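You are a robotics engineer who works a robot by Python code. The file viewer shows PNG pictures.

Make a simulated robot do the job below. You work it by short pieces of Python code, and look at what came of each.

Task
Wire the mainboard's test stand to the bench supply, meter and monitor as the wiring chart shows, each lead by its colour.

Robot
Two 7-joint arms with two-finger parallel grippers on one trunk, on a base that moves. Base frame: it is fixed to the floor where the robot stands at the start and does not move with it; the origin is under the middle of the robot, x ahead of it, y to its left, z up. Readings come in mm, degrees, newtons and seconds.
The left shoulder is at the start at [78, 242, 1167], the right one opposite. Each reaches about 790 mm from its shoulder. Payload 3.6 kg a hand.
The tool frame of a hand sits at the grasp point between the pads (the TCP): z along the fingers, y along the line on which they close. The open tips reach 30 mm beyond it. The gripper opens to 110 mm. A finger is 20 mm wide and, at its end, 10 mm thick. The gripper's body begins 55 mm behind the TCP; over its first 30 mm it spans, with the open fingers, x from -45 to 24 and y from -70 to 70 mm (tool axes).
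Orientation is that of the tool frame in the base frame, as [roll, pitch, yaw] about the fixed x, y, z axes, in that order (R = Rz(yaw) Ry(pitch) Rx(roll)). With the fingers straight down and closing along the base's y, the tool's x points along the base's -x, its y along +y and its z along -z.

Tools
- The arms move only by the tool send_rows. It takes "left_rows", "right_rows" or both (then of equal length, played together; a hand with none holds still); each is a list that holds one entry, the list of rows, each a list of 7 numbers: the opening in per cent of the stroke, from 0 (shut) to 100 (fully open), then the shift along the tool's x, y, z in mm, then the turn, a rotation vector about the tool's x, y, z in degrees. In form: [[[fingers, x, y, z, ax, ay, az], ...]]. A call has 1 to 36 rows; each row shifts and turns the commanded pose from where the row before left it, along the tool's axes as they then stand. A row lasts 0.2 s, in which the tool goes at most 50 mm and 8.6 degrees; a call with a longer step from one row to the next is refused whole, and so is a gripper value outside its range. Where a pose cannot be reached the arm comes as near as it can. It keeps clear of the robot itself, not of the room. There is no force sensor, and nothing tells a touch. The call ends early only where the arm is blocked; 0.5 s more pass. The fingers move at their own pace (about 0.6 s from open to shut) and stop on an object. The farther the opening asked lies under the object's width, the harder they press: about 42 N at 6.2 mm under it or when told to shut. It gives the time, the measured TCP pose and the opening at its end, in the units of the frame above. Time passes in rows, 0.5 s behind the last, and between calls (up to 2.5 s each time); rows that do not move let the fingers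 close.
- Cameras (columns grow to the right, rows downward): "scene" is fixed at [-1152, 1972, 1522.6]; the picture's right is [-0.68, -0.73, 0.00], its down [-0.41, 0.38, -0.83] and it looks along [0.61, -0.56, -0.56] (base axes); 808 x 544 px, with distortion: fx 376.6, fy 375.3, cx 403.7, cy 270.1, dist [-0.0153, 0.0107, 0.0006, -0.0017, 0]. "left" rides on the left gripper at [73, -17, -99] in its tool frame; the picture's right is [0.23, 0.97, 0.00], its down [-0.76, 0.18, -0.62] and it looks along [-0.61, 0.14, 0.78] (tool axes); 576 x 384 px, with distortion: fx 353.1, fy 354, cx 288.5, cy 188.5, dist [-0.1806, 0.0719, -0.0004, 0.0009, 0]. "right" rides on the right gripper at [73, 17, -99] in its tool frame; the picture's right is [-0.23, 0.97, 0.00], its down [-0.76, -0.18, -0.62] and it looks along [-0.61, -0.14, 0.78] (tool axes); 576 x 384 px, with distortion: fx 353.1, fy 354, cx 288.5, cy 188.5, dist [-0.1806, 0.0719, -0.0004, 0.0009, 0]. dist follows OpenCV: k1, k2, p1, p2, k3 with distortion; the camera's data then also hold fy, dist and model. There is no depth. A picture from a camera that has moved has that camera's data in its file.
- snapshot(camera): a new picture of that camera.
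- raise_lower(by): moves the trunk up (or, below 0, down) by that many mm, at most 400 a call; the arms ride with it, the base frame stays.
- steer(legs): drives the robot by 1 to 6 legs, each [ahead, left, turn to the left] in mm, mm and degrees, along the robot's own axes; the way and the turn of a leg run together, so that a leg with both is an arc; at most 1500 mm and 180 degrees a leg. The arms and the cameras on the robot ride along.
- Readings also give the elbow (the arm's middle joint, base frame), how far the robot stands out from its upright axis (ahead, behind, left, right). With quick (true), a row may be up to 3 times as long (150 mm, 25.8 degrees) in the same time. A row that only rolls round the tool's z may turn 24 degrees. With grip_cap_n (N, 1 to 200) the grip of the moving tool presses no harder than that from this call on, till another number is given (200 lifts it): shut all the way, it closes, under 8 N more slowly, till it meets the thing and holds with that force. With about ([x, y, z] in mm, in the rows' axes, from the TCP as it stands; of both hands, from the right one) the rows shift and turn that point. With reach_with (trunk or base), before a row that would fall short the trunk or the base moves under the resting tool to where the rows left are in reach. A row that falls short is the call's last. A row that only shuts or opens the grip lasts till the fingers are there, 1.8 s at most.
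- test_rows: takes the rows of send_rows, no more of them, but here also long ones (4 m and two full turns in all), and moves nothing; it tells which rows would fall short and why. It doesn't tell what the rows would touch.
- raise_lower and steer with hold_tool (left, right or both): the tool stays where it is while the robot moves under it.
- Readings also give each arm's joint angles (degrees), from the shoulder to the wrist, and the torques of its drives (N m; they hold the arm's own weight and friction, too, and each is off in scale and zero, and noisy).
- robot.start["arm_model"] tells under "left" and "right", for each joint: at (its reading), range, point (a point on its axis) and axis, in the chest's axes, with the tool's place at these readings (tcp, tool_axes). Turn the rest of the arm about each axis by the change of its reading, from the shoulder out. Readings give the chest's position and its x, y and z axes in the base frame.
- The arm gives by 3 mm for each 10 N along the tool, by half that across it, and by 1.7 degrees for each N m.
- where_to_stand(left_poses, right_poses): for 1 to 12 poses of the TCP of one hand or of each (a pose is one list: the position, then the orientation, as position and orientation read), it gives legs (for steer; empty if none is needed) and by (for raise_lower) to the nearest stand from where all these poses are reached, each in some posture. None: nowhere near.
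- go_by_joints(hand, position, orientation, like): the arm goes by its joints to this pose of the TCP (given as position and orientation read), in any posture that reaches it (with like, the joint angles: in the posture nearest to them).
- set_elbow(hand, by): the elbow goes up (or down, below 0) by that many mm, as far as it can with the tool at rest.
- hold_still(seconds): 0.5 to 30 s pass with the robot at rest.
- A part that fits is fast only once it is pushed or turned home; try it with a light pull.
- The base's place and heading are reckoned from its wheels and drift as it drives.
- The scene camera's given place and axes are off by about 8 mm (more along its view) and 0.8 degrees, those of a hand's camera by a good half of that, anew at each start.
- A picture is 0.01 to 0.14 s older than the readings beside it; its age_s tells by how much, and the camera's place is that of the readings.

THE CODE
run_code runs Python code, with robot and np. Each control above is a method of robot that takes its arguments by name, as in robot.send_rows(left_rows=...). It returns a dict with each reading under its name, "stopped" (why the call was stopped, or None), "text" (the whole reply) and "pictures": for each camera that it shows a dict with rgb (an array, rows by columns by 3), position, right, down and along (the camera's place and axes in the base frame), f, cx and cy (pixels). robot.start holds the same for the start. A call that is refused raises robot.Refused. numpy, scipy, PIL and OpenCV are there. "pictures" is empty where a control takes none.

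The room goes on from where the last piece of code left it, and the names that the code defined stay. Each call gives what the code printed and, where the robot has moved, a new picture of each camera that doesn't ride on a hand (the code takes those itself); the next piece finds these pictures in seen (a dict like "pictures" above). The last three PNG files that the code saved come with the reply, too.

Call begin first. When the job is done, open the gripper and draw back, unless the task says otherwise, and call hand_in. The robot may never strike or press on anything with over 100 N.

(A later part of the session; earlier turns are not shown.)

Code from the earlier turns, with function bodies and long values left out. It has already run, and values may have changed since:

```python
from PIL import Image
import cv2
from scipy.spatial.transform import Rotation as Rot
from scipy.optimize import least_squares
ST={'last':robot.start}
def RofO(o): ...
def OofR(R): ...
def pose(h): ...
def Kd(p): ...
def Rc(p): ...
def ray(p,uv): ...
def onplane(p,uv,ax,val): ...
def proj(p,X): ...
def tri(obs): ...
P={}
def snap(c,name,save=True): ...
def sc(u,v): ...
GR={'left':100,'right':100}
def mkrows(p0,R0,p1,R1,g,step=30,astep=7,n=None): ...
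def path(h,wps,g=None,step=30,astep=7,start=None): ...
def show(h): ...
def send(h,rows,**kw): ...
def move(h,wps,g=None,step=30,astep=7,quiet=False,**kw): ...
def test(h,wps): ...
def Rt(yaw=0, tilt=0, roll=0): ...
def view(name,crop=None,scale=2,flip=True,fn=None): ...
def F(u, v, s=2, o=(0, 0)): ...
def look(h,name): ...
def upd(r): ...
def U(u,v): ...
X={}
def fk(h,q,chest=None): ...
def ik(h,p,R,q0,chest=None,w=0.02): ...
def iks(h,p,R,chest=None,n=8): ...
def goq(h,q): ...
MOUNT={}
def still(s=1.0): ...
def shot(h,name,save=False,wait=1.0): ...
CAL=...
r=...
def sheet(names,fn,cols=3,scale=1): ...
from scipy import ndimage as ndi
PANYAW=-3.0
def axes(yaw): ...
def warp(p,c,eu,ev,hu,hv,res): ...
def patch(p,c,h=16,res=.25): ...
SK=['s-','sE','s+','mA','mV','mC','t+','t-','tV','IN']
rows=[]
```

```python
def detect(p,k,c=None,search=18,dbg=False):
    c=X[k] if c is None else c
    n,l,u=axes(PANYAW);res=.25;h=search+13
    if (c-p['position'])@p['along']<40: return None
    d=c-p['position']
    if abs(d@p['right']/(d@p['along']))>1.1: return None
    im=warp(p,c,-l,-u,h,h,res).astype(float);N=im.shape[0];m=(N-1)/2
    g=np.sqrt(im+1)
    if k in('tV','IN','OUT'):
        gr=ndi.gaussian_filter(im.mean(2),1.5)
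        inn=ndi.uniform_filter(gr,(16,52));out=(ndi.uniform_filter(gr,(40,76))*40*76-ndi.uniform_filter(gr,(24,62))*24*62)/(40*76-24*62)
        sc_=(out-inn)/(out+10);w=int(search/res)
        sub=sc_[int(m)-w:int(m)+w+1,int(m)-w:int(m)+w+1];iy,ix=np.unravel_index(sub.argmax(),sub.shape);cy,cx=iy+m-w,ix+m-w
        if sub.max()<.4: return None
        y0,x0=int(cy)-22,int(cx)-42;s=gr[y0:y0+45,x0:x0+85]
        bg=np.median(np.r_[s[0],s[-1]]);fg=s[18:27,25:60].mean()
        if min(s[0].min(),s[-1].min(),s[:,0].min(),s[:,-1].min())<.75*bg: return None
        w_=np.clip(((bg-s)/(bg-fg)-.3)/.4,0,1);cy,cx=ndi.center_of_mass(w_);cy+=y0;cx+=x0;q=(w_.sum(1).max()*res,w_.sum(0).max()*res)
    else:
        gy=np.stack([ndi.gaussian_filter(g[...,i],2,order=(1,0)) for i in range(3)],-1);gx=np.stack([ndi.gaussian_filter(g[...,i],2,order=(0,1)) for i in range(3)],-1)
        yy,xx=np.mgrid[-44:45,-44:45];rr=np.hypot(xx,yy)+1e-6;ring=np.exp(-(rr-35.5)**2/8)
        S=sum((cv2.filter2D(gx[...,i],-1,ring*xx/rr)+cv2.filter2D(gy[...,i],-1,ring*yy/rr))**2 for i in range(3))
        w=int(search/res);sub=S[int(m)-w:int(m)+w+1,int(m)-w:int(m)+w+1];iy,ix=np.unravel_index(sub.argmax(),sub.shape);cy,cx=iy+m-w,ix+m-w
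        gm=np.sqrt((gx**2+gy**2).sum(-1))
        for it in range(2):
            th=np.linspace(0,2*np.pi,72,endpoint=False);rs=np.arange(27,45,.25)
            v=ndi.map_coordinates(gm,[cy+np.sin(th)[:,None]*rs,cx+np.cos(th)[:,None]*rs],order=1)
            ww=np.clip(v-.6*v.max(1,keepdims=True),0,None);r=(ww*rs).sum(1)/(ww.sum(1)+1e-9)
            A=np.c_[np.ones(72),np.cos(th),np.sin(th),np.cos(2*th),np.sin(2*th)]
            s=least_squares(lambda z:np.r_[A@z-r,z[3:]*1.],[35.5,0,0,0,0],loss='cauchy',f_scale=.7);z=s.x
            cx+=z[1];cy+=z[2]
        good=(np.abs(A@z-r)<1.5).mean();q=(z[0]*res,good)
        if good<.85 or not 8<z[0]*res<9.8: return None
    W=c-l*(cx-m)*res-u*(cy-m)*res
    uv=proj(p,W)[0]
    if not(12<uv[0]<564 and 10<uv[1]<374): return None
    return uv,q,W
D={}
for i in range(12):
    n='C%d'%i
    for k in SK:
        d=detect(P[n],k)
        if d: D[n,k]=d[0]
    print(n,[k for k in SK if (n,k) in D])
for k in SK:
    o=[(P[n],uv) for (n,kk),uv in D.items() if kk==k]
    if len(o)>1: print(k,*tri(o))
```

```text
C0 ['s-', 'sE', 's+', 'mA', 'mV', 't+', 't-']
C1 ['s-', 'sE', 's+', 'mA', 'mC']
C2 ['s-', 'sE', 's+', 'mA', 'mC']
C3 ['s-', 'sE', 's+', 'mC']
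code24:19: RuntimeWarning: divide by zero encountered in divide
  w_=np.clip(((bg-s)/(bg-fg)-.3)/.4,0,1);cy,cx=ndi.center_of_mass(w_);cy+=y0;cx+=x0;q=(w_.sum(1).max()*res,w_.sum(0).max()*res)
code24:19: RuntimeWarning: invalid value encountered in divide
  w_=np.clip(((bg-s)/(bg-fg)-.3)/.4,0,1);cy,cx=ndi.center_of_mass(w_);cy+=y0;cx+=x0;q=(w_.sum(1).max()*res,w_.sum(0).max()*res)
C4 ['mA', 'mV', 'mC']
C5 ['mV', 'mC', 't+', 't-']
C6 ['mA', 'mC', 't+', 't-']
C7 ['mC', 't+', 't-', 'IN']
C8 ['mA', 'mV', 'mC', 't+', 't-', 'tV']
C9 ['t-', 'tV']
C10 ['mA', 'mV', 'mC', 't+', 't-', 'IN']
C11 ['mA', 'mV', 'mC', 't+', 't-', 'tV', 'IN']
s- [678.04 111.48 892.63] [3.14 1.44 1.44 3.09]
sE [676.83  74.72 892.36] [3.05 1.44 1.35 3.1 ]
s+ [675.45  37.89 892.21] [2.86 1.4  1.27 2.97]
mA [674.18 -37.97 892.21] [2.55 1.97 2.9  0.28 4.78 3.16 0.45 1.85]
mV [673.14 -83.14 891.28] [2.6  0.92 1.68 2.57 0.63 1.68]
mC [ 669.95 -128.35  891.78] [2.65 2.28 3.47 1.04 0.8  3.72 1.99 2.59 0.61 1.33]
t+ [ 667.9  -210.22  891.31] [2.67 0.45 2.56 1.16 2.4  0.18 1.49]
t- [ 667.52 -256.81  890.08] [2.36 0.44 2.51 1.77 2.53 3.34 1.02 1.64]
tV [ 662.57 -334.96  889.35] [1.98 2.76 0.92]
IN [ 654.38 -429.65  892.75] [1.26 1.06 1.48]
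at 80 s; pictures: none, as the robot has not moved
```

```python
DEL={'left':np.zeros(6),'right':np.zeros(6)}
def corr(p,d,e=np.zeros(6)):
    R=Rc(p);q=dict(p)
    R2=Rot.from_rotvec(np.radians(e[3:])).as_matrix()@R@Rot.from_rotvec(np.radians(d[3:])).as_matrix()
    q['position']=p['position']+R@d[:3]+e[:3];q['right'],q['down'],q['along']=R2.T
    return q
def BA(D,X0,sp=.6,sa=.12,spx=.25):
    ns=sorted({n for n,k in D});ks=sorted({k for n,k in D});hs=sorted({P[n]['hand'] for n in ns})
    def un(z):
        i=0;dd={h:z[6*j:6*j+6] for j,h in enumerate(hs)};i=6*len(hs)
        xx={k:z[i+3*j:i+3*j+3] for j,k in enumerate(ks)};i+=3*len(ks)
        ee={n:z[i+6*j:i+6*j+6] for j,n in enumerate(ns)};return dd,xx,ee
    byn={n:[k for nn,k in D if nn==n] for n in ns}
    def f(z):
        dd,xx,ee=un(z);r=[]
        for n in ns:
            q=corr(P[n],dd[P[n]['hand']],ee[n])
            r.append(((proj(q,[xx[k] for k in byn[n]])-np.array([D[n,k] for k in byn[n]]))/spx).ravel())
        for n in ns: r.append(ee[n]/np.array([sp]*3+[sa]*3))
        for h in hs: r.append(dd[h]/np.array([4]*3+[.5]*3))
        return np.concatenate(r)
    z0=np.r_[np.concatenate([DEL[h] for h in hs]),np.concatenate([X0[k] for k in ks]),np.zeros(6*len(ns))]
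    s=least_squares(f,z0,loss='soft_l1',f_scale=2)
    dd,xx,ee=un(s.x);cov=np.linalg.inv(s.jac.T@s.jac);sd=un(np.sqrt(np.diag(cov)))
    nobs=2*len(D);res=s.fun[:nobs]*spx
    print('rms px',np.sqrt((res**2).mean()),'max',np.abs(res).max())
    for h in hs: print(h,dd[h],'sd',sd[0][h])
    return dd,xx,ee,sd
dd,xx,ee,sd=BA(D,X)
for k in SK: print(k,xx[k],sd[1][k])
for n in ee: print(n,ee[n])
```

```text
rms px 0.04113367112933975 max 0.15189286449225392
right [-3.8   0.49 -6.89 -0.37 -0.16 -0.03] sd [0.79 1.49 0.95 0.1  0.17 0.13]
s- [682.12 110.19 893.96] [1.41 0.87 1.74]
sE [680.41  72.2  893.87] [1.23 0.78 1.7 ]
s+ [678.48  34.23 893.91] [1.06 0.75 1.67]
mA [674.97 -41.6  893.84] [0.75 0.76 1.63]
mV [672.98 -87.43 893.66] [0.69 0.79 1.61]
mC [ 670.74 -133.41  893.67] [0.57 0.83 1.6 ]
t+ [ 666.87 -216.07  893.61] [0.66 0.87 1.61]
t- [ 664.68 -262.14  893.56] [0.78 0.87 1.63]
tV [ 660.7  -339.98  893.45] [1.14 0.85 1.72]
IN [ 655.61 -441.45  893.49] [1.7  1.6  2.16]
C0 [-0.6  -0.17 -0.38 -0.01  0.18 -0.07]
C1 [ 0.06  0.37 -0.1   0.05  0.01  0.06]
C10 [ 0.31  0.16 -0.2  -0.   -0.01  0.01]
C11 [-0.25  0.29  0.13 -0.06  0.02  0.05]
C2 [ 0.35  0.3   0.07  0.01 -0.04 -0.01]
C3 [ 0.06 -0.13  0.41  0.05 -0.07  0.02]
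C4 [ 0.01 -0.7  -0.09 -0.06  0.01 -0.11]
C5 [ 0.22 -0.47  0.49 -0.02 -0.09 -0.06]
C6 [ 0.02  0.28 -0.27  0.01  0.04  0.09]
C7 [-0.16 -0.66 -0.41 -0.02  0.08 -0.1 ]
C8 [-0.27 -0.08  0.37  0.1  -0.03 -0.  ]
C9 [ 0.21  0.75  0.    0.07 -0.02  0.1 ]
at 80 s; pictures: none, as the robot has not moved
```

```python
DEL['right']=dd['right'].copy();X.update({k:v.copy() for k,v in xx.items()});PANYAW=-2.75
CAL2=[([590,-110,1040],Rt(10,-5)),([560,-110,990],Rt(10,20,-38)),([580,-110,940],Rt(10,52)),([550,-150,990],Rt(0,20,35)),([575,-350,935],Rt(10,45)),([570,-330,990],Rt(-10,5)),([560,-370,960],Rt(25,25))]
test('right',CAL2)
```

```text
every row is in reach
at 80 s; pictures: scene
```

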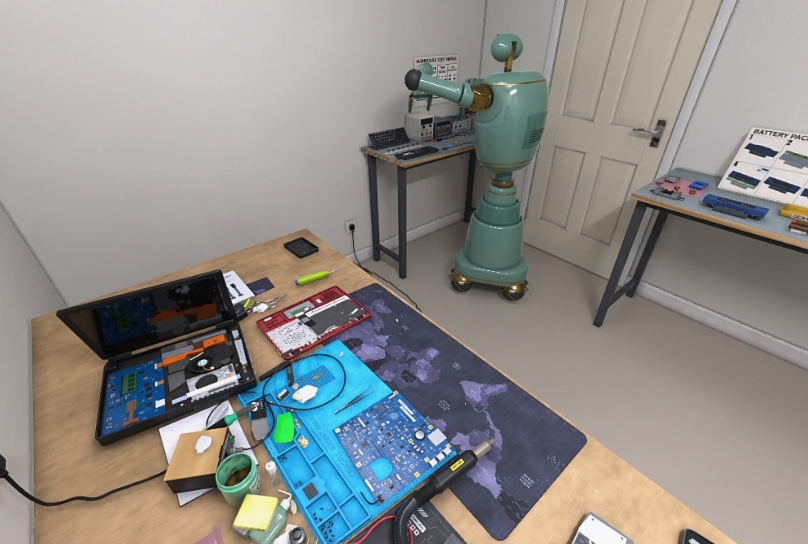

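```python
import warnings;warnings.filterwarnings('ignore')
def cp(n):
    p=P[n];return corr(p,DEL[p['hand']])
for i,w in enumerate(CAL2):
    r=move('right',[w])
    if r['stopped']: break
    n='D%d'%i;shot('right',n)
for n in ['C%d'%i for i in range(12)]+['D%d'%i for i in range(7)]:
    for k in SK:
        d=detect(cp(n),k,search=5)
        if d: D[n,k]=d[0]
        else: D.pop((n,k),None)
    print(n,[k for k in SK if (n,k) in D])
dd,xx,ee,sd=BA(D,X,sp=.5,sa=.1,spx=.12)
for k in SK: print(k,xx[k],sd[1][k])
sheet(['D%d'%i for i in range(7)],'a')
```

```text
right t 81.7 pos [589.3, -106.9, 1037.8] ori [179.7, -5.7, -169.5] w 110.1 q [95.8, 28.7, -86.4, 61.4, 131.2, -120.3, 63.4] elb [349.2, -235.3, 1219.6]
right t 84.5 pos [559.0, -111.7, 990.8] ori [-140.5, 15.9, -157.4] w 110.1 q [93.9, 33.5, -101.9, 99.1, 88.1, -119.0, 91.9] elb [333.9, -259.6, 1200.1]
right t 87.2 pos [579.9, -111.7, 940.5] ori [-179.6, 51.9, -170.0] w 110.1 q [75.0, 54.0, -91.9, 106.6, 35.1, -54.1, 86.6] elb [251.0, -348.2, 1139.4]
right t 90.1 pos [549.8, -149.2, 991.1] ori [143.1, 16.0, 168.1] w 110.1 q [87.0, 62.7, -91.5, 93.5, 122.5, -53.5, 40.5] elb [228.6, -373.7, 1189.6]
right t 93.1 pos [573.7, -351.4, 936.5] ori [-179.9, 45.0, -169.7] w 110.1 q [76.1, 72.5, -91.0, 83.3, 90.6, -27.5, 10.1] elb [174.1, -401.6, 1178.0]
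right t 95.9 pos [572.3, -328.3, 987.4] ori [-179.9, 5.0, 170.0] w 110.1 q [95.5, 53.3, -97.4, 63.1, 119.0, -92.7, 47.6] elb [268.0, -345.4, 1216.5]
right t 99.2 pos [560.0, -369.5, 960.2] ori [179.8, 24.9, -155.4] w 110.1 q [81.6, 67.2, -85.0, 69.8, 117.0, -66.7, -8.2] elb [201.6, -388.7, 1185.8]
C0 ['s-', 'sE', 's+', 'mA', 'mV', 't+', 't-']
C1 ['s-', 'sE', 's+', 'mA', 'mC']
C2 ['s-', 'sE', 's+', 'mA', 'mC']
C3 ['s-', 'sE', 's+', 'mC']
C4 ['mA', 'mV', 'mC', 'tV']
C5 ['mV', 'mC', 't+', 't-', 'tV']
C6 ['mA', 'mC', 't+', 't-', 'tV', 'IN']
C7 ['mC', 't+', 't-', 'IN']
C8 ['mA', 'mV', 'mC', 't+', 't-', 'tV']
C9 ['t-', 'tV']
C10 ['mA', 'mV', 'mC', 't+', 't-', 'IN']
C11 ['mA', 'mV', 'mC', 't+', 't-', 'tV', 'IN']
D0 ['mA', 'mV', 'mC', 't-', 'tV']
D1 ['mV', 'mC', 't+', 't-', 'tV']
D2 ['sE', 's+', 'mA', 'mV', 'mC', 't+', 't-']
D3 ['s-', 'sE', 's+', 'mA', 'mV', 'mC', 't+']
D4 ['tV']
D5 ['tV', 'IN']
D6 ['t+', 't-', 'tV']
rms px 0.029943821162181243 max 0.0935941548076471
right [-3.89  1.25 -6.99 -0.36 -0.12 -0.04] sd [0.43 0.53 0.48 0.06 0.08 0.07]
s- [681.93 110.34 894.8 ] [0.73 0.58 0.7 ]
sE [680.23  72.38 894.74] [0.64 0.5  0.65]
s+ [678.36  34.45 894.75] [0.57 0.45 0.63]
mA [674.95 -41.27 894.62] [0.46 0.41 0.58]
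mV [672.91 -87.11 894.52] [0.42 0.41 0.56]
mC [ 670.84 -133.    894.45] [0.38 0.42 0.55]
t+ [ 667.1  -215.68  894.3 ] [0.39 0.45 0.55]
t- [ 665.   -261.76  894.22] [0.42 0.46 0.56]
tV [ 661.14 -339.63  894.03] [0.51 0.47 0.59]
IN [ 656.51 -441.47  893.8 ] [0.7  0.69 0.73]
at 100 s; pictures: scene, a.png
```

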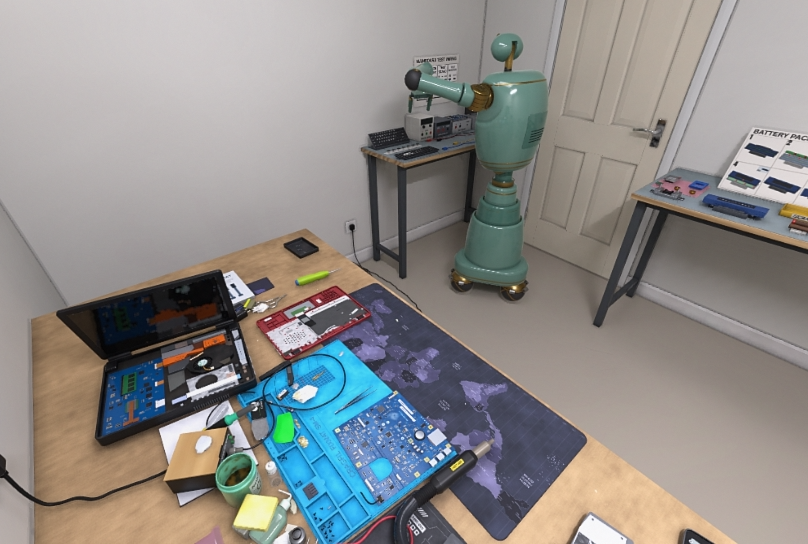

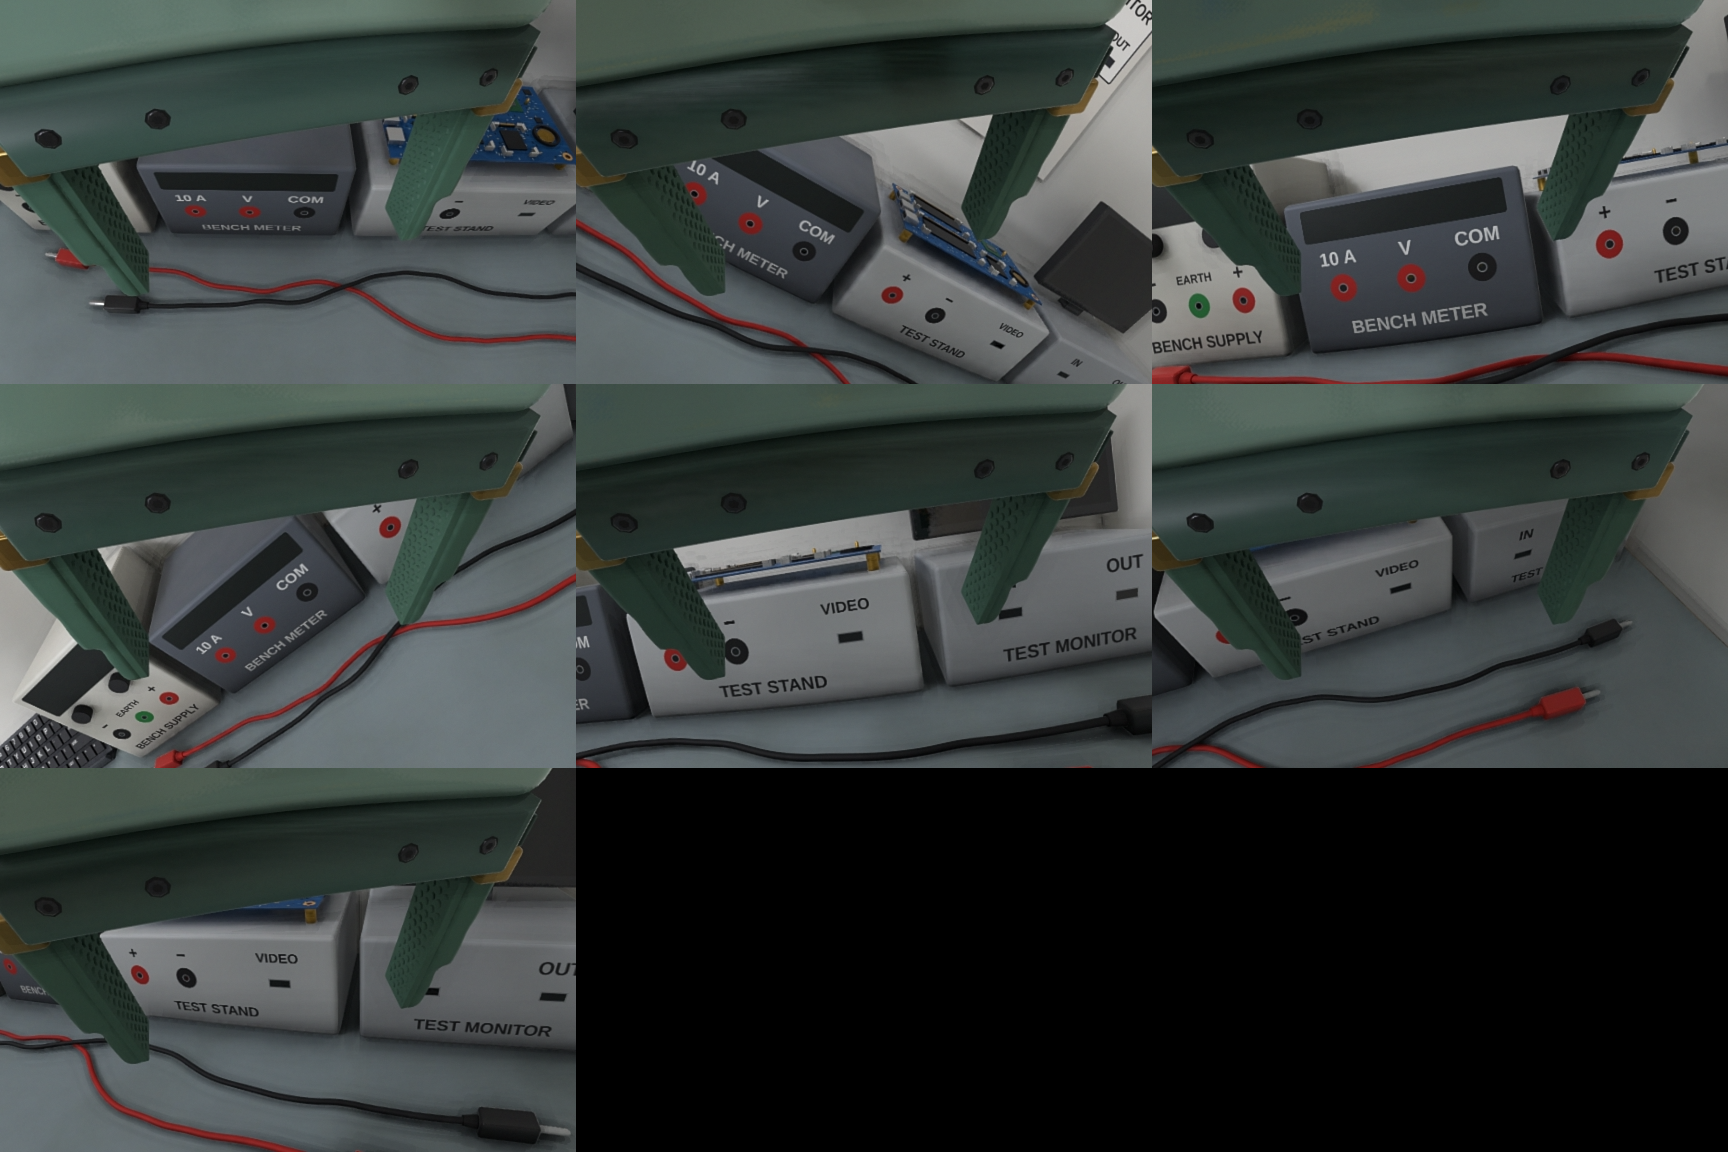

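```python
DEL['right']=dd['right'].copy();X.update({k:v.copy() for k,v in xx.items()});EE=dict(ee)
def cp(n):
    p=P[n];return corr(p,DEL[p['hand']],EE.get(n,np.zeros(6)))
pf=np.polyfit([X[k][1] for k in SK],[X[k][0] for k in SK],1);PANYAW=-np.degrees(np.arctan(pf[0]));print(PANYAW)
def grid(im,hu,hv,res,step=10,o=(0,0),sg=(1,-1)):
    im=np.ascontiguousarray(np.clip(255*(im/255.)**.7,0,255).astype(np.uint8))
    for ax,(h,oo,s) in enumerate(zip((hu,hv),o,sg)):
        for v in np.arange(np.ceil((oo-h)/step)*step,oo+h,step):
            x=int(round(((v-oo)*s+h)/res))
            if ax==0: im[:12,min(x,im.shape[1]-1)]=(255,255,0);im[::8,min(x,im.shape[1]-1)]=(255,255,0);cv2.putText(im,'%g'%v,(x+2,22),0,.35,(255,255,0))
            else: im[min(x,im.shape[0]-1),:12]=(255,255,0);im[min(x,im.shape[0]-1),::8]=(255,255,0);cv2.putText(im,'%g'%v,(13,x+4),0,.35,(255,255,0))
    return im
n_,l_,u_=axes(PANYAW)
a=[grid(warp(cp(n),X[k]-[0,0,X[k][2]-920],-l_,-u_,75,85,.25),75,85,.25,o=(0,920)) for n,k in [('C1','sE'),('D2','mV'),('D4','tV')]]
Image.fromarray(np.hstack(a)).save('a.png')
def top(p,c,h=40,res=.2,hu=None,step=10):
    hu=hu or h
    return grid(warp(p,c,np.array([0,-1.,0]),np.array([-1.,0,0]),hu,h,res),hu,h,res,o=(c[1],c[0]),sg=(-1,-1),step=step)
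a=[top(cp(n),np.array([605,30,856.])) for n in ['C0','C1','C2','C3','C4','C11','D0','C10']]
Image.fromarray(np.vstack([np.hstack(a[:4]),np.hstack(a[4:])])).save('b.png')
```

```text
-2.6320878065084683
at 100 s; pictures: a.png, b.png
```

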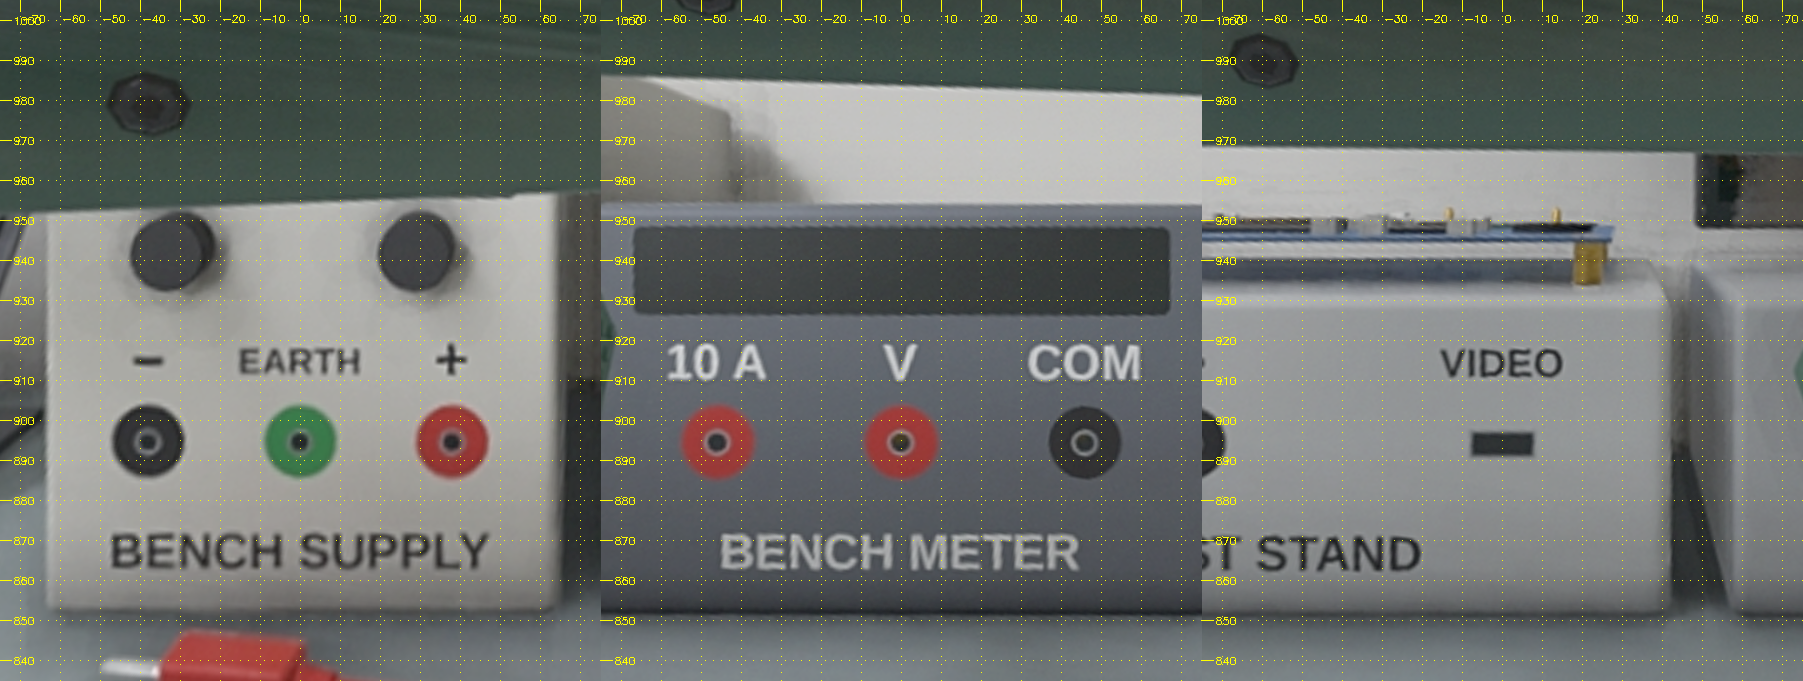

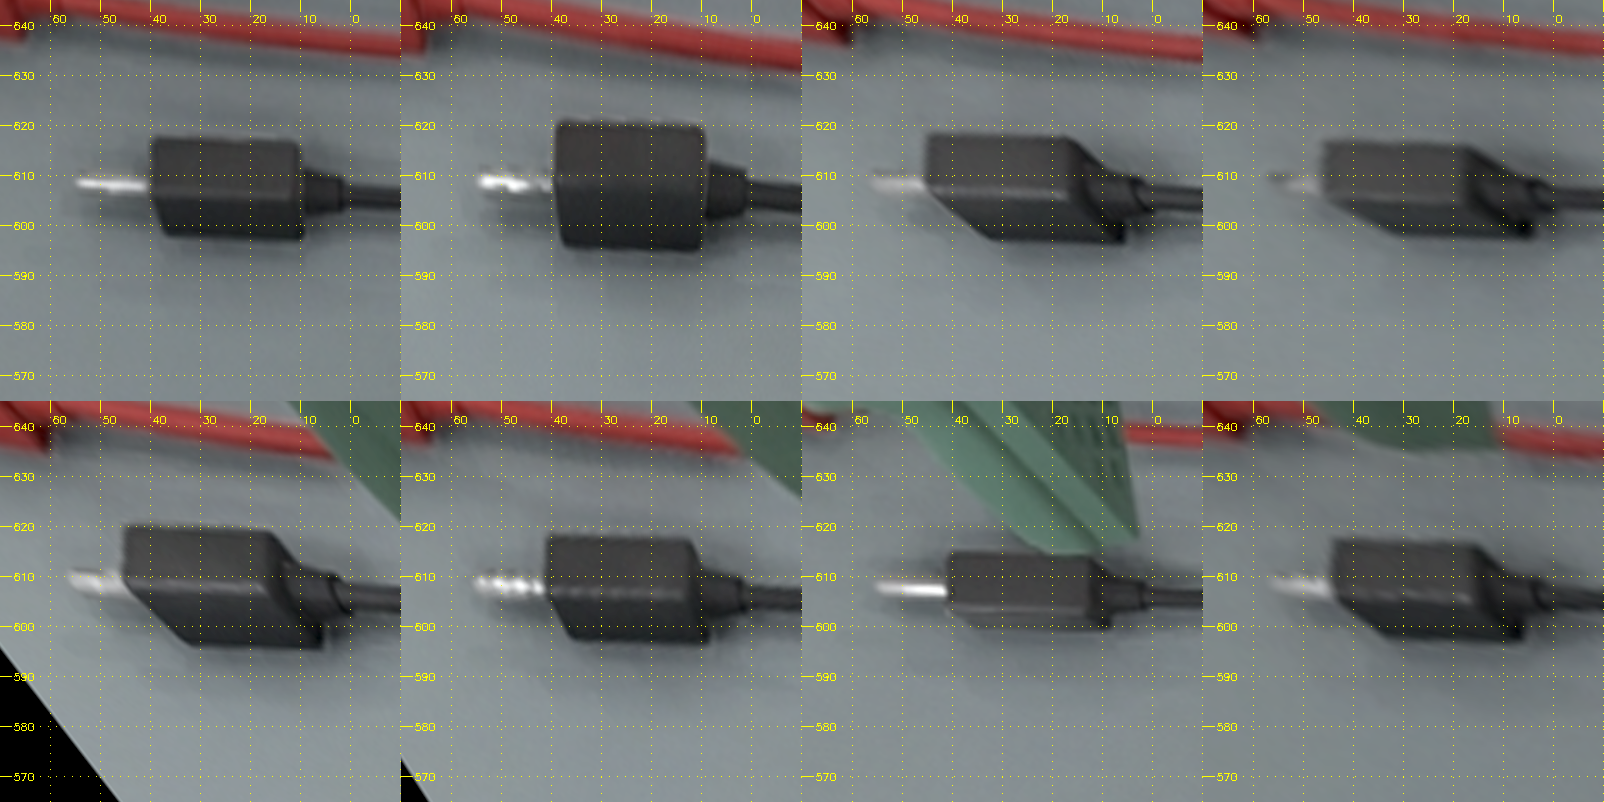

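```python
move('right',[([500,-280,1050],Rt(10,20))])
CAL3=[([520,150,1030],Rt(-30,20)),([550,120,960],Rt(-20,25)),([560,150,980],Rt(-55,25)),([560,80,990],Rt(-20,25,30)),([580,90,945],Rt(-20,50)),([560,90,990],Rt(-10,20,-25)),([550,150,970],Rt(15,20)),([585,110,1040],Rt(-20,0))]
test('left',CAL3)
```

```text
right t 101.8 pos [501.2, -278.5, 1047.1] ori [-180.0, 20.1, -169.9] w 110.1 q [99.4, 74.8, -91.4, 104.0, 109.0, -85.5, 44.9] elb [171.5, -404.0, 1221.6]
every row is in reach
at 102 s; pictures: scene
```

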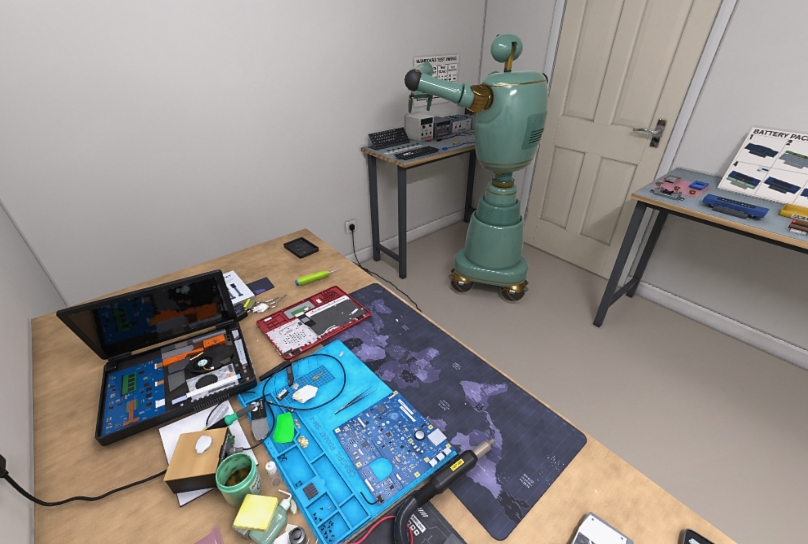

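```python
for i,w in enumerate(CAL3):
    r=move('left',[w])
    if r['stopped']: break
    n='E%d'%i;shot('left',n)
    for k in SK:
        d=detect(cp(n),k,search=12)
        if d and k not in('tV','IN'): D[n,k]=d[0]
    print(n,[k for k in SK if (n,k) in D])
dd,xx,ee,sd=BA(D,X,sp=.5,sa=.1,spx=.12)
for k in SK: print(k,xx[k],sd[1][k])
sheet(['E%d'%i for i in range(8)],'a')
```

```text
left t 103.8 pos [519.4, 150.7, 1034.2] ori [179.5, 20.0, 150.0] w 109.9 q [103.6, 19.9, -99.4, 96.2, 103.5, -81.8, 72.9] elb [364.9, 449.8, 1252.7]
E0 ['s-', 'sE', 's+', 'mA', 'mV']
left t 105.8 pos [548.5, 117.9, 960.4] ori [-180.0, 24.6, 160.1] w 109.9 q [95.0, 11.7, -103.8, 86.1, 87.4, -73.9, 83.5] elb [369.8, 407.7, 1203.5]
E1 ['s-', 'sE', 's+', 'mA']
left t 108.3 pos [561.1, 152.7, 978.6] ori [-179.8, 25.2, 124.9] w 109.9 q [91.4, 21.5, -95.1, 84.1, 100.4, -67.7, 27.8] elb [360.8, 458.2, 1193.6]
E2 ['s-', 'sE', 's+', 'mA', 'mV', 'mC', 't+']
left t 111.1 pos [559.3, 79.2, 992.9] ori [147.6, 21.4, 147.0] w 109.9 q [102.0, -11.4, -113.5, 68.2, 97.1, -98.0, 88.9] elb [357.1, 283.3, 1237.8]
E3 ['s-', 'sE', 's+']
left t 113.8 pos [579.1, 89.4, 942.0] ori [-179.9, 50.4, 159.9] w 109.9 q [91.7, 9.5, -112.3, 88.4, 45.2, -62.5, 108.2] elb [370.0, 397.6, 1180.2]
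E4 ['s-', 'sE', 's+', 'mV', 'mC']
left t 116.5 pos [560.0, 90.9, 991.5] ori [-153.5, 18.2, 178.9] w 109.9 q [97.7, 14.9, -103.6, 82.1, 101.0, -53.0, 78.4] elb [367.4, 423.3, 1220.8]
E5 ['s-', 'sE', 's+', 'mA', 't+', 't-']
left t 119.6 pos [551.6, 147.2, 969.5] ori [-179.9, 19.9, -164.9] w 109.9 q [107.0, 3.9, -119.7, 80.1, 105.8, -75.2, 115.7] elb [369.1, 369.9, 1267.4]
E6 ['s-']
left t 122.5 pos [584.4, 111.4, 1041.3] ori [179.9, -0.4, 159.9] w 109.9 q [101.2, -8.9, -101.7, 37.4, 135.6, -104.6, 58.3] elb [361.0, 296.2, 1245.6]
E7 ['s-', 'sE', 's+', 'mA']
rms px 0.03016177572678964 max 0.09107931765856847
left [ 0.7   0.17  6.72 -0.24 -0.09  0.35] sd [0.66 0.72 0.67 0.13 0.11 0.08]
right [-3.94  1.32 -6.98 -0.36 -0.11 -0.06] sd [0.41 0.47 0.43 0.06 0.07 0.07]
s- [681.65 110.01 894.95] [0.48 0.42 0.53]
sE [679.95  72.09 894.89] [0.44 0.39 0.51]
s+ [678.2   34.29 894.85] [0.4  0.37 0.49]
mA [674.78 -41.41 894.77] [0.35 0.36 0.46]
mV [672.75 -87.21 894.68] [0.34 0.36 0.46]
mC [ 670.73 -133.07  894.59] [0.33 0.37 0.45]
t+ [ 667.02 -215.72  894.46] [0.36 0.4  0.47]
t- [ 664.93 -261.77  894.39] [0.39 0.42 0.49]
tV [ 661.09 -339.61  894.22] [0.48 0.44 0.53]
IN [ 656.47 -441.38  894.03] [0.66 0.67 0.67]
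at 123 s; pictures: scene, a.png
```

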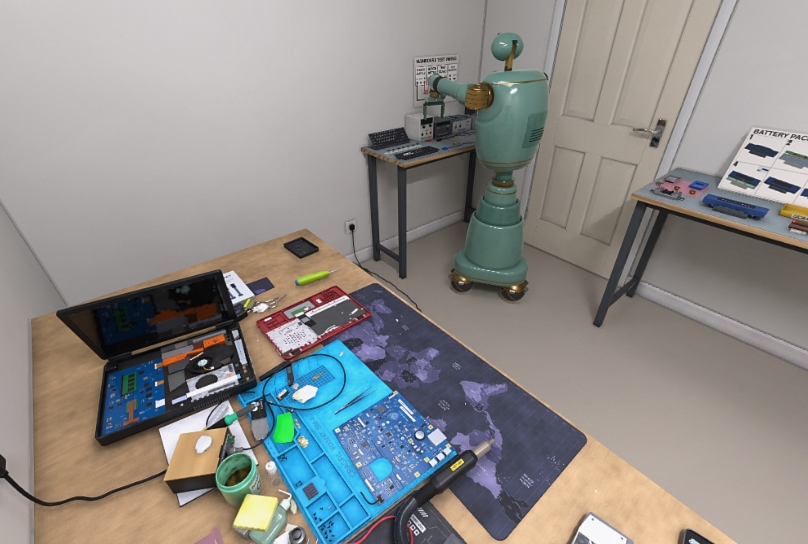

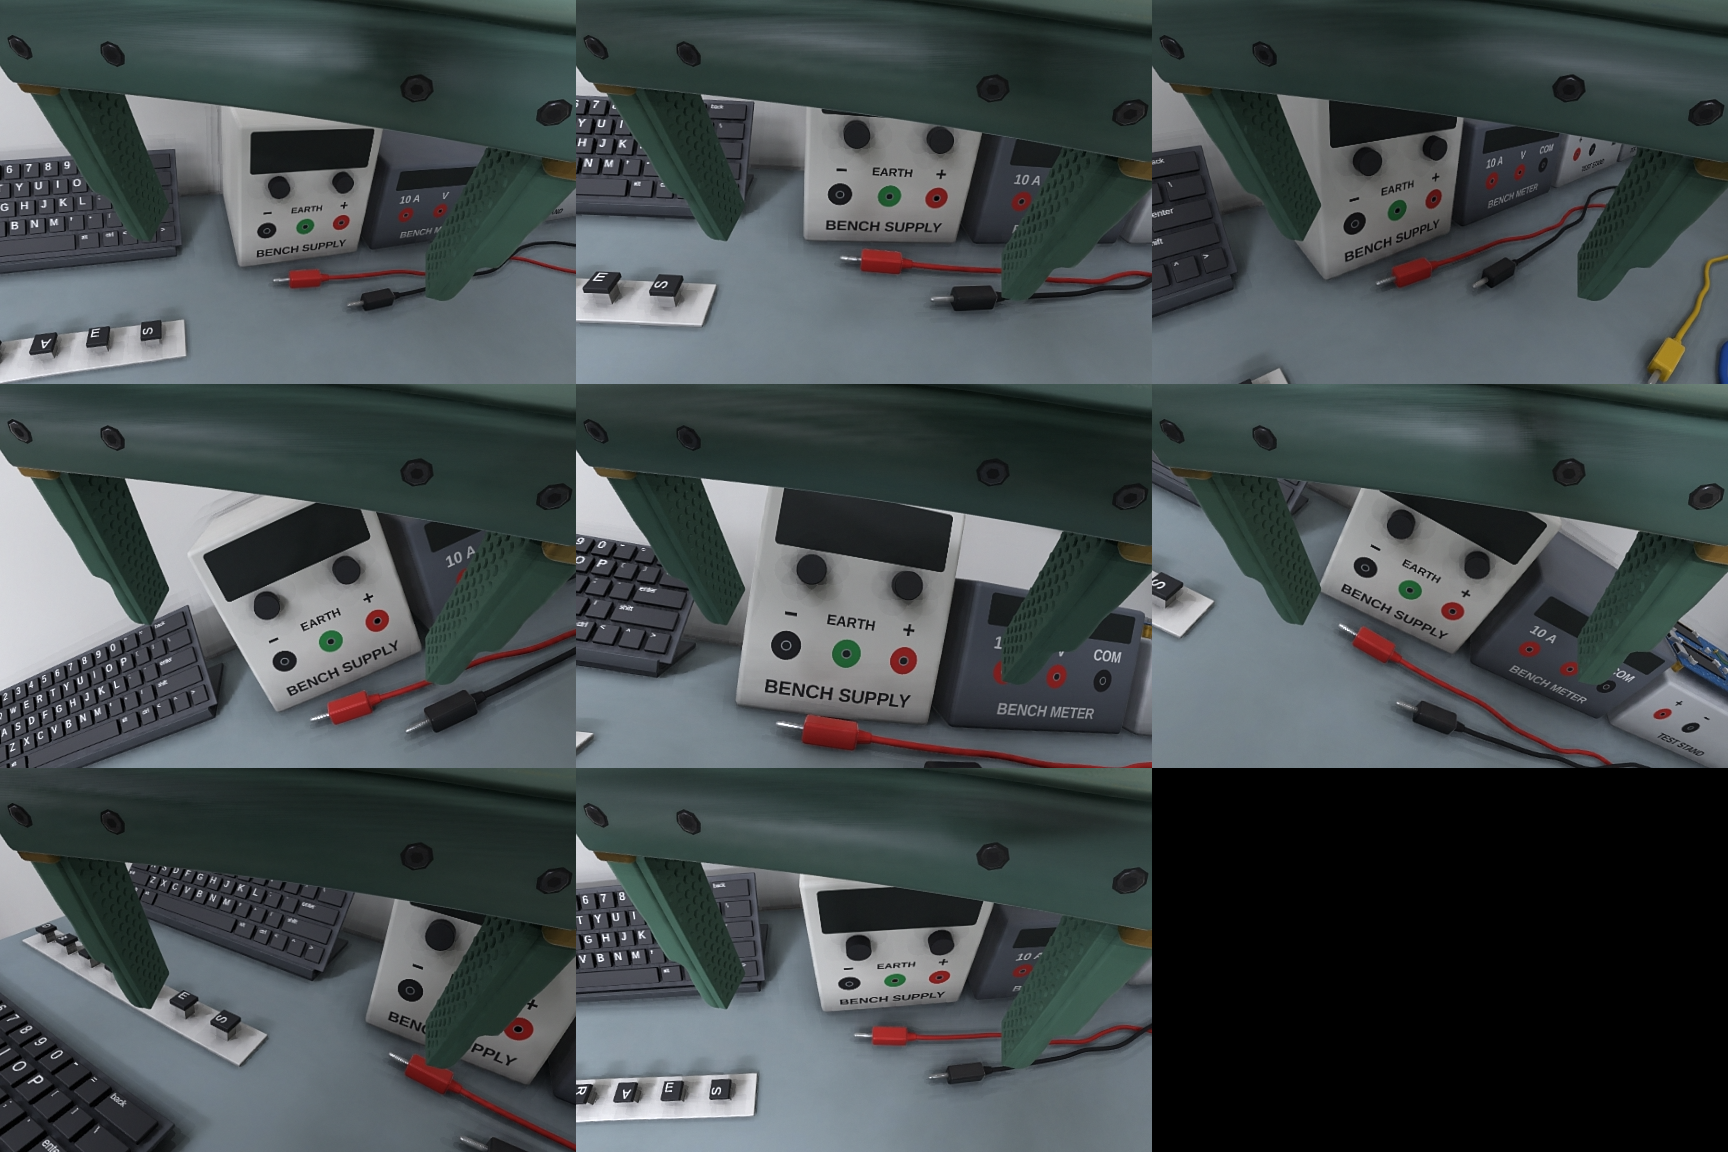

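```python
for h in dd: DEL[h]=dd[h].copy()
X.update({k:v.copy() for k,v in xx.items()});EE=dict(ee)
def toolof(n):
    p=P[n];t,M=MOUNT[p['hand']];R=Rc(p)@M.T
    return p['position']-R@t,R
move('left',[([530,190,1010],Rt(-100,50))])
move('right',[([540,-100,960],Rt(0,0))],g=20)
shot('left','G0');shot('right','G0r',wait=0)
move('right',[([540,-100,960],Rt(85,0))],g=20)
shot('left','G1');shot('right','G1r',wait=0)
t,R=toolof('G0r');a=grid(warp(cp('G0'),t+R@[20,0,-70],R[:,0],R[:,2],130,120,.3),130,120,.3,o=(20,-70),sg=(1,1),step=20)
t,R=toolof('G1r');b=grid(warp(cp('G1'),t+R@[0,0,-70],R[:,1],R[:,2],130,120,.3),130,120,.3,o=(0,-70),sg=(1,1),step=20)
Image.fromarray(np.hstack([a,b])).save('a.png');view('G1r')
```

```text
left t 126.6 pos [532.9, 191.1, 1009.4] ori [180.0, 50.2, 80.2] w 109.9 q [72.9, 30.1, -68.0, 76.4, 135.8, -81.8, -41.9] elb [323.9, 504.5, 1118.8]
right t 129.1 pos [536.7, -100.7, 960.1] ori [180.0, 0.2, 180.0] w 21.8 q [93.4, 38.9, -99.0, 84.9, 116.7, -94.2, 74.5] elb [318.6, -285.9, 1208.0]
right t 133.1 pos [541.6, -102.0, 960.5] ori [179.8, 0.0, -94.9] w 21.8 q [86.5, 38.5, -87.9, 83.1, 114.8, -102.6, -8.4] elb [318.3, -280.4, 1178.7]
at 134 s; pictures: scene, a.png, G1r.png
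```

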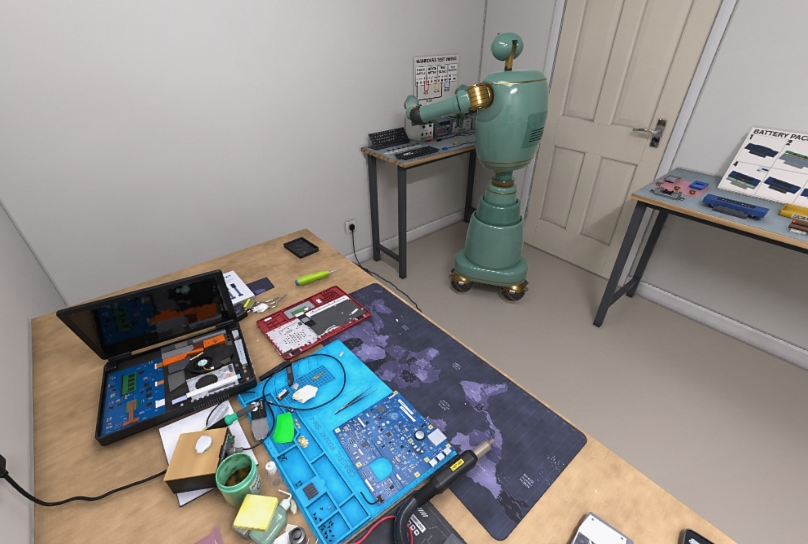

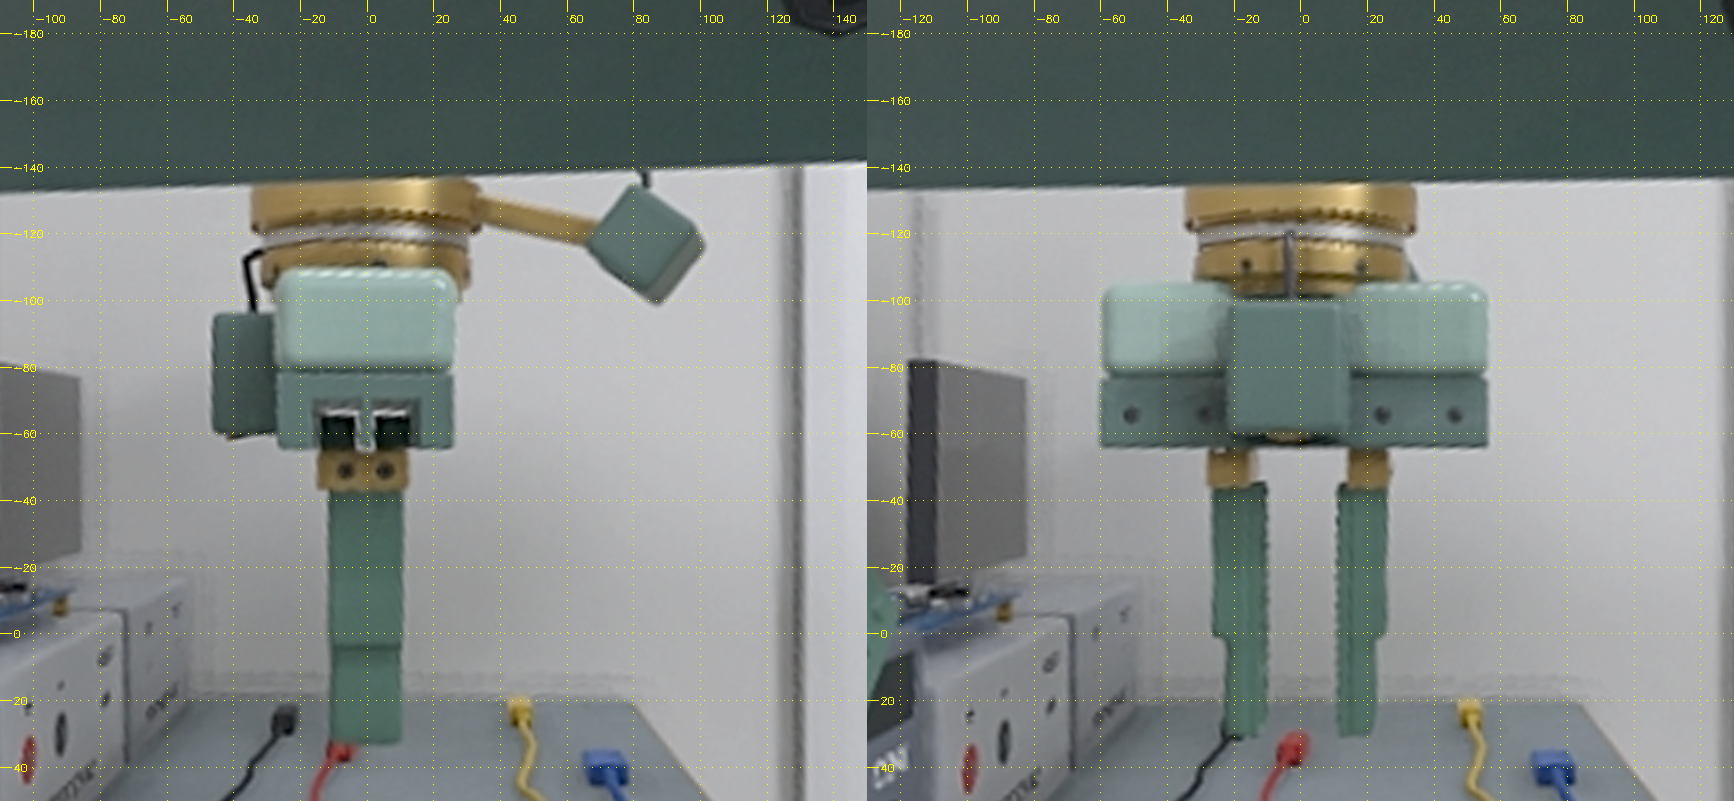

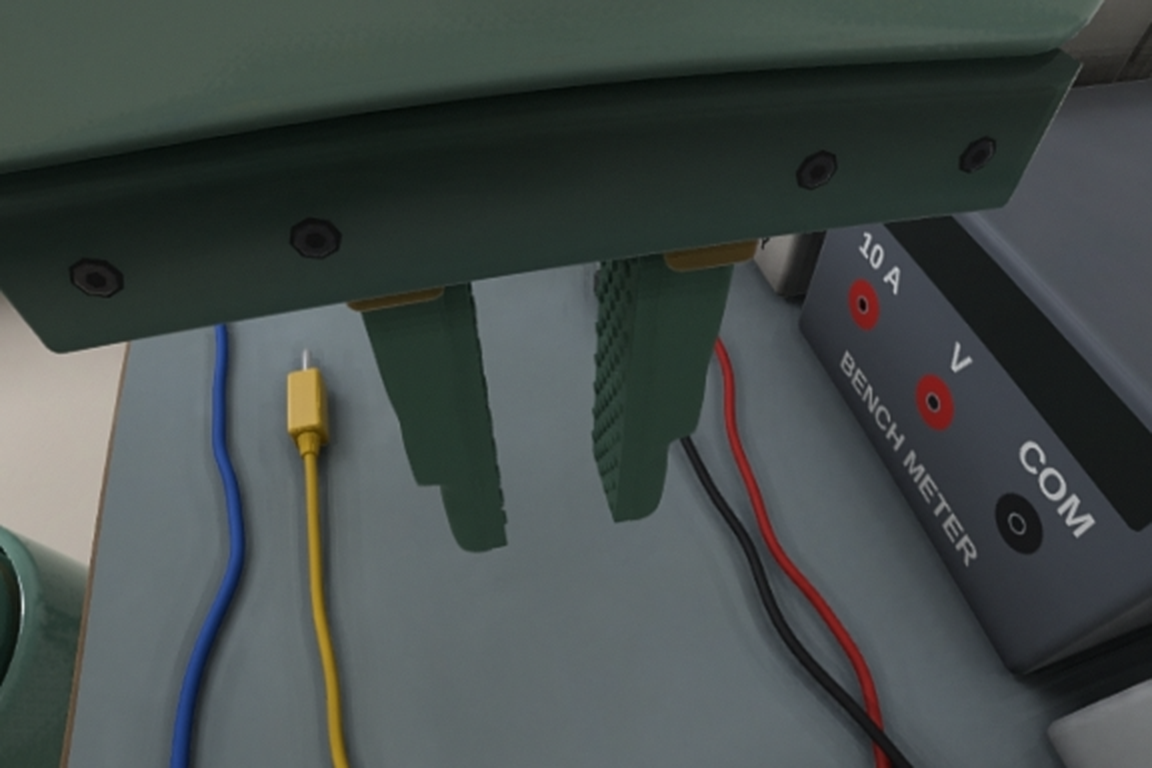

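```python
TZ=850.6
def settle(h,p,R,tol=.6,n=4,w=.8):
    for i in range(n):
        still(w);a,B=pose(h);e=np.array(p)-a;ea=np.degrees(Rot.from_matrix(B.T@R).magnitude())
        if np.linalg.norm(e)<tol and ea<.4: break
        if i<n-1: send(h,mkrows(a,B,p,R,GR[h],step=10,astep=4))
    print('settle',i,'err',e,round(ea,2))
def hd(psi): return np.array([np.cos(np.radians(psi)),np.sin(np.radians(psi)),0])
def grasp_pose(c,psi,tilt=22,back=2.5,clr=1.3,roll=0):
    R=Rt(psi,tilt,roll);tip=np.array([c[0],c[1],0.])-back*hd(psi);tip[2]=TZ+clr+10*np.sin(np.radians(tilt))
    return tip-30*R[:,2],R
PLUG={'ban':dict(L=29,W=12,H=12,pl=17,pw=4,ph=4),'vid':dict(L=30,W=22,H=12,pl=10,pw=14,ph=4.5)}
def boxlines(c,R,x0,x1,w,h):
    V=np.array([[x,y,z] for x in(x0,x1) for y in(-w/2,w/2) for z in(-h/2,h/2)])@R.T+c
    return [(V[i],V[j]) for i in range(8) for j in range(i) if bin(i^j).count('1')==1]
def pluglines(c,R,kind='ban'):
    g=PLUG[kind];return boxlines(c,R,-g['L']/2,g['L']/2,g['W'],g['H'])+boxlines(c,R,g['L']/2,g['L']/2+g['pl'],g['pw'],g['ph'])
def Rz(a): return Rot.from_euler('z',a,degrees=True).as_matrix()
def overlay(p,lines,ctr,half=45,s=8,pts=(),gam=.7):
    u,v=proj(p,ctr)[0];u0,v0=int(u)-half,int(v)-half
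    M=np.array([[-s,0,s*(u0+2*half)],[0,-s,s*(v0+2*half)]],float)
    im=cv2.warpAffine(p['rgb'],M,(2*half*s,2*half*s),flags=cv2.INTER_CUBIC)
    im=np.ascontiguousarray((255*(im/255.)**gam).astype(np.uint8))
    T=lambda q:tuple(np.round((proj(p,q)[0]@M[:,:2].T+M[:,2])*16).astype(int).tolist())
    for a,b in lines: cv2.line(im,T(a),T(b),(0,255,255),1,cv2.LINE_AA,4)
    for q in pts: cv2.circle(im,T(q),40,(255,0,255),1,cv2.LINE_AA,4)
    return im
def save(ims,fn='a'): Image.fromarray(np.hstack(ims)).save(fn+'.png')
move('left',[([500,260,1050],Rt(-100,35))])
c=np.array([607.3,24.5,TZ+6]);psi=88
gp,gR=grasp_pose(c,psi)
GR['right']=24
move('right',[(gp+[-10,0,90],gR),(gp+[0,0,35],gR)],step=20);settle('right',gp+[0,0,35],gR)
shot('right','H0',True,wait=0);shot('left','H0l',True,wait=0)
save([overlay(cp(n),pluglines(c,Rz(psi)),c) for n in ['H0','H0l']])
```

```text
left t 135.2 pos [500.3, 259.0, 1050.1] ori [179.5, 34.9, 79.6] w 109.9 q [83.1, 42.1, -74.1, 92.3, 134.3, -89.7, -27.3] elb [306.4, 558.3, 1172.8]
right t 137.6 pos [605.1, 10.9, 918.8] ori [-179.8, 22.1, -91.9] w 26.9 q [77.5, 20.3, -77.4, 54.4, 115.8, -85.5, -34.2] elb [347.0, -193.7, 1135.0]
settle 3 err [0.82 0.27 2.96] 0.21
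at 142 s; pictures: scene, H0.png, H0l.png, a.png
```

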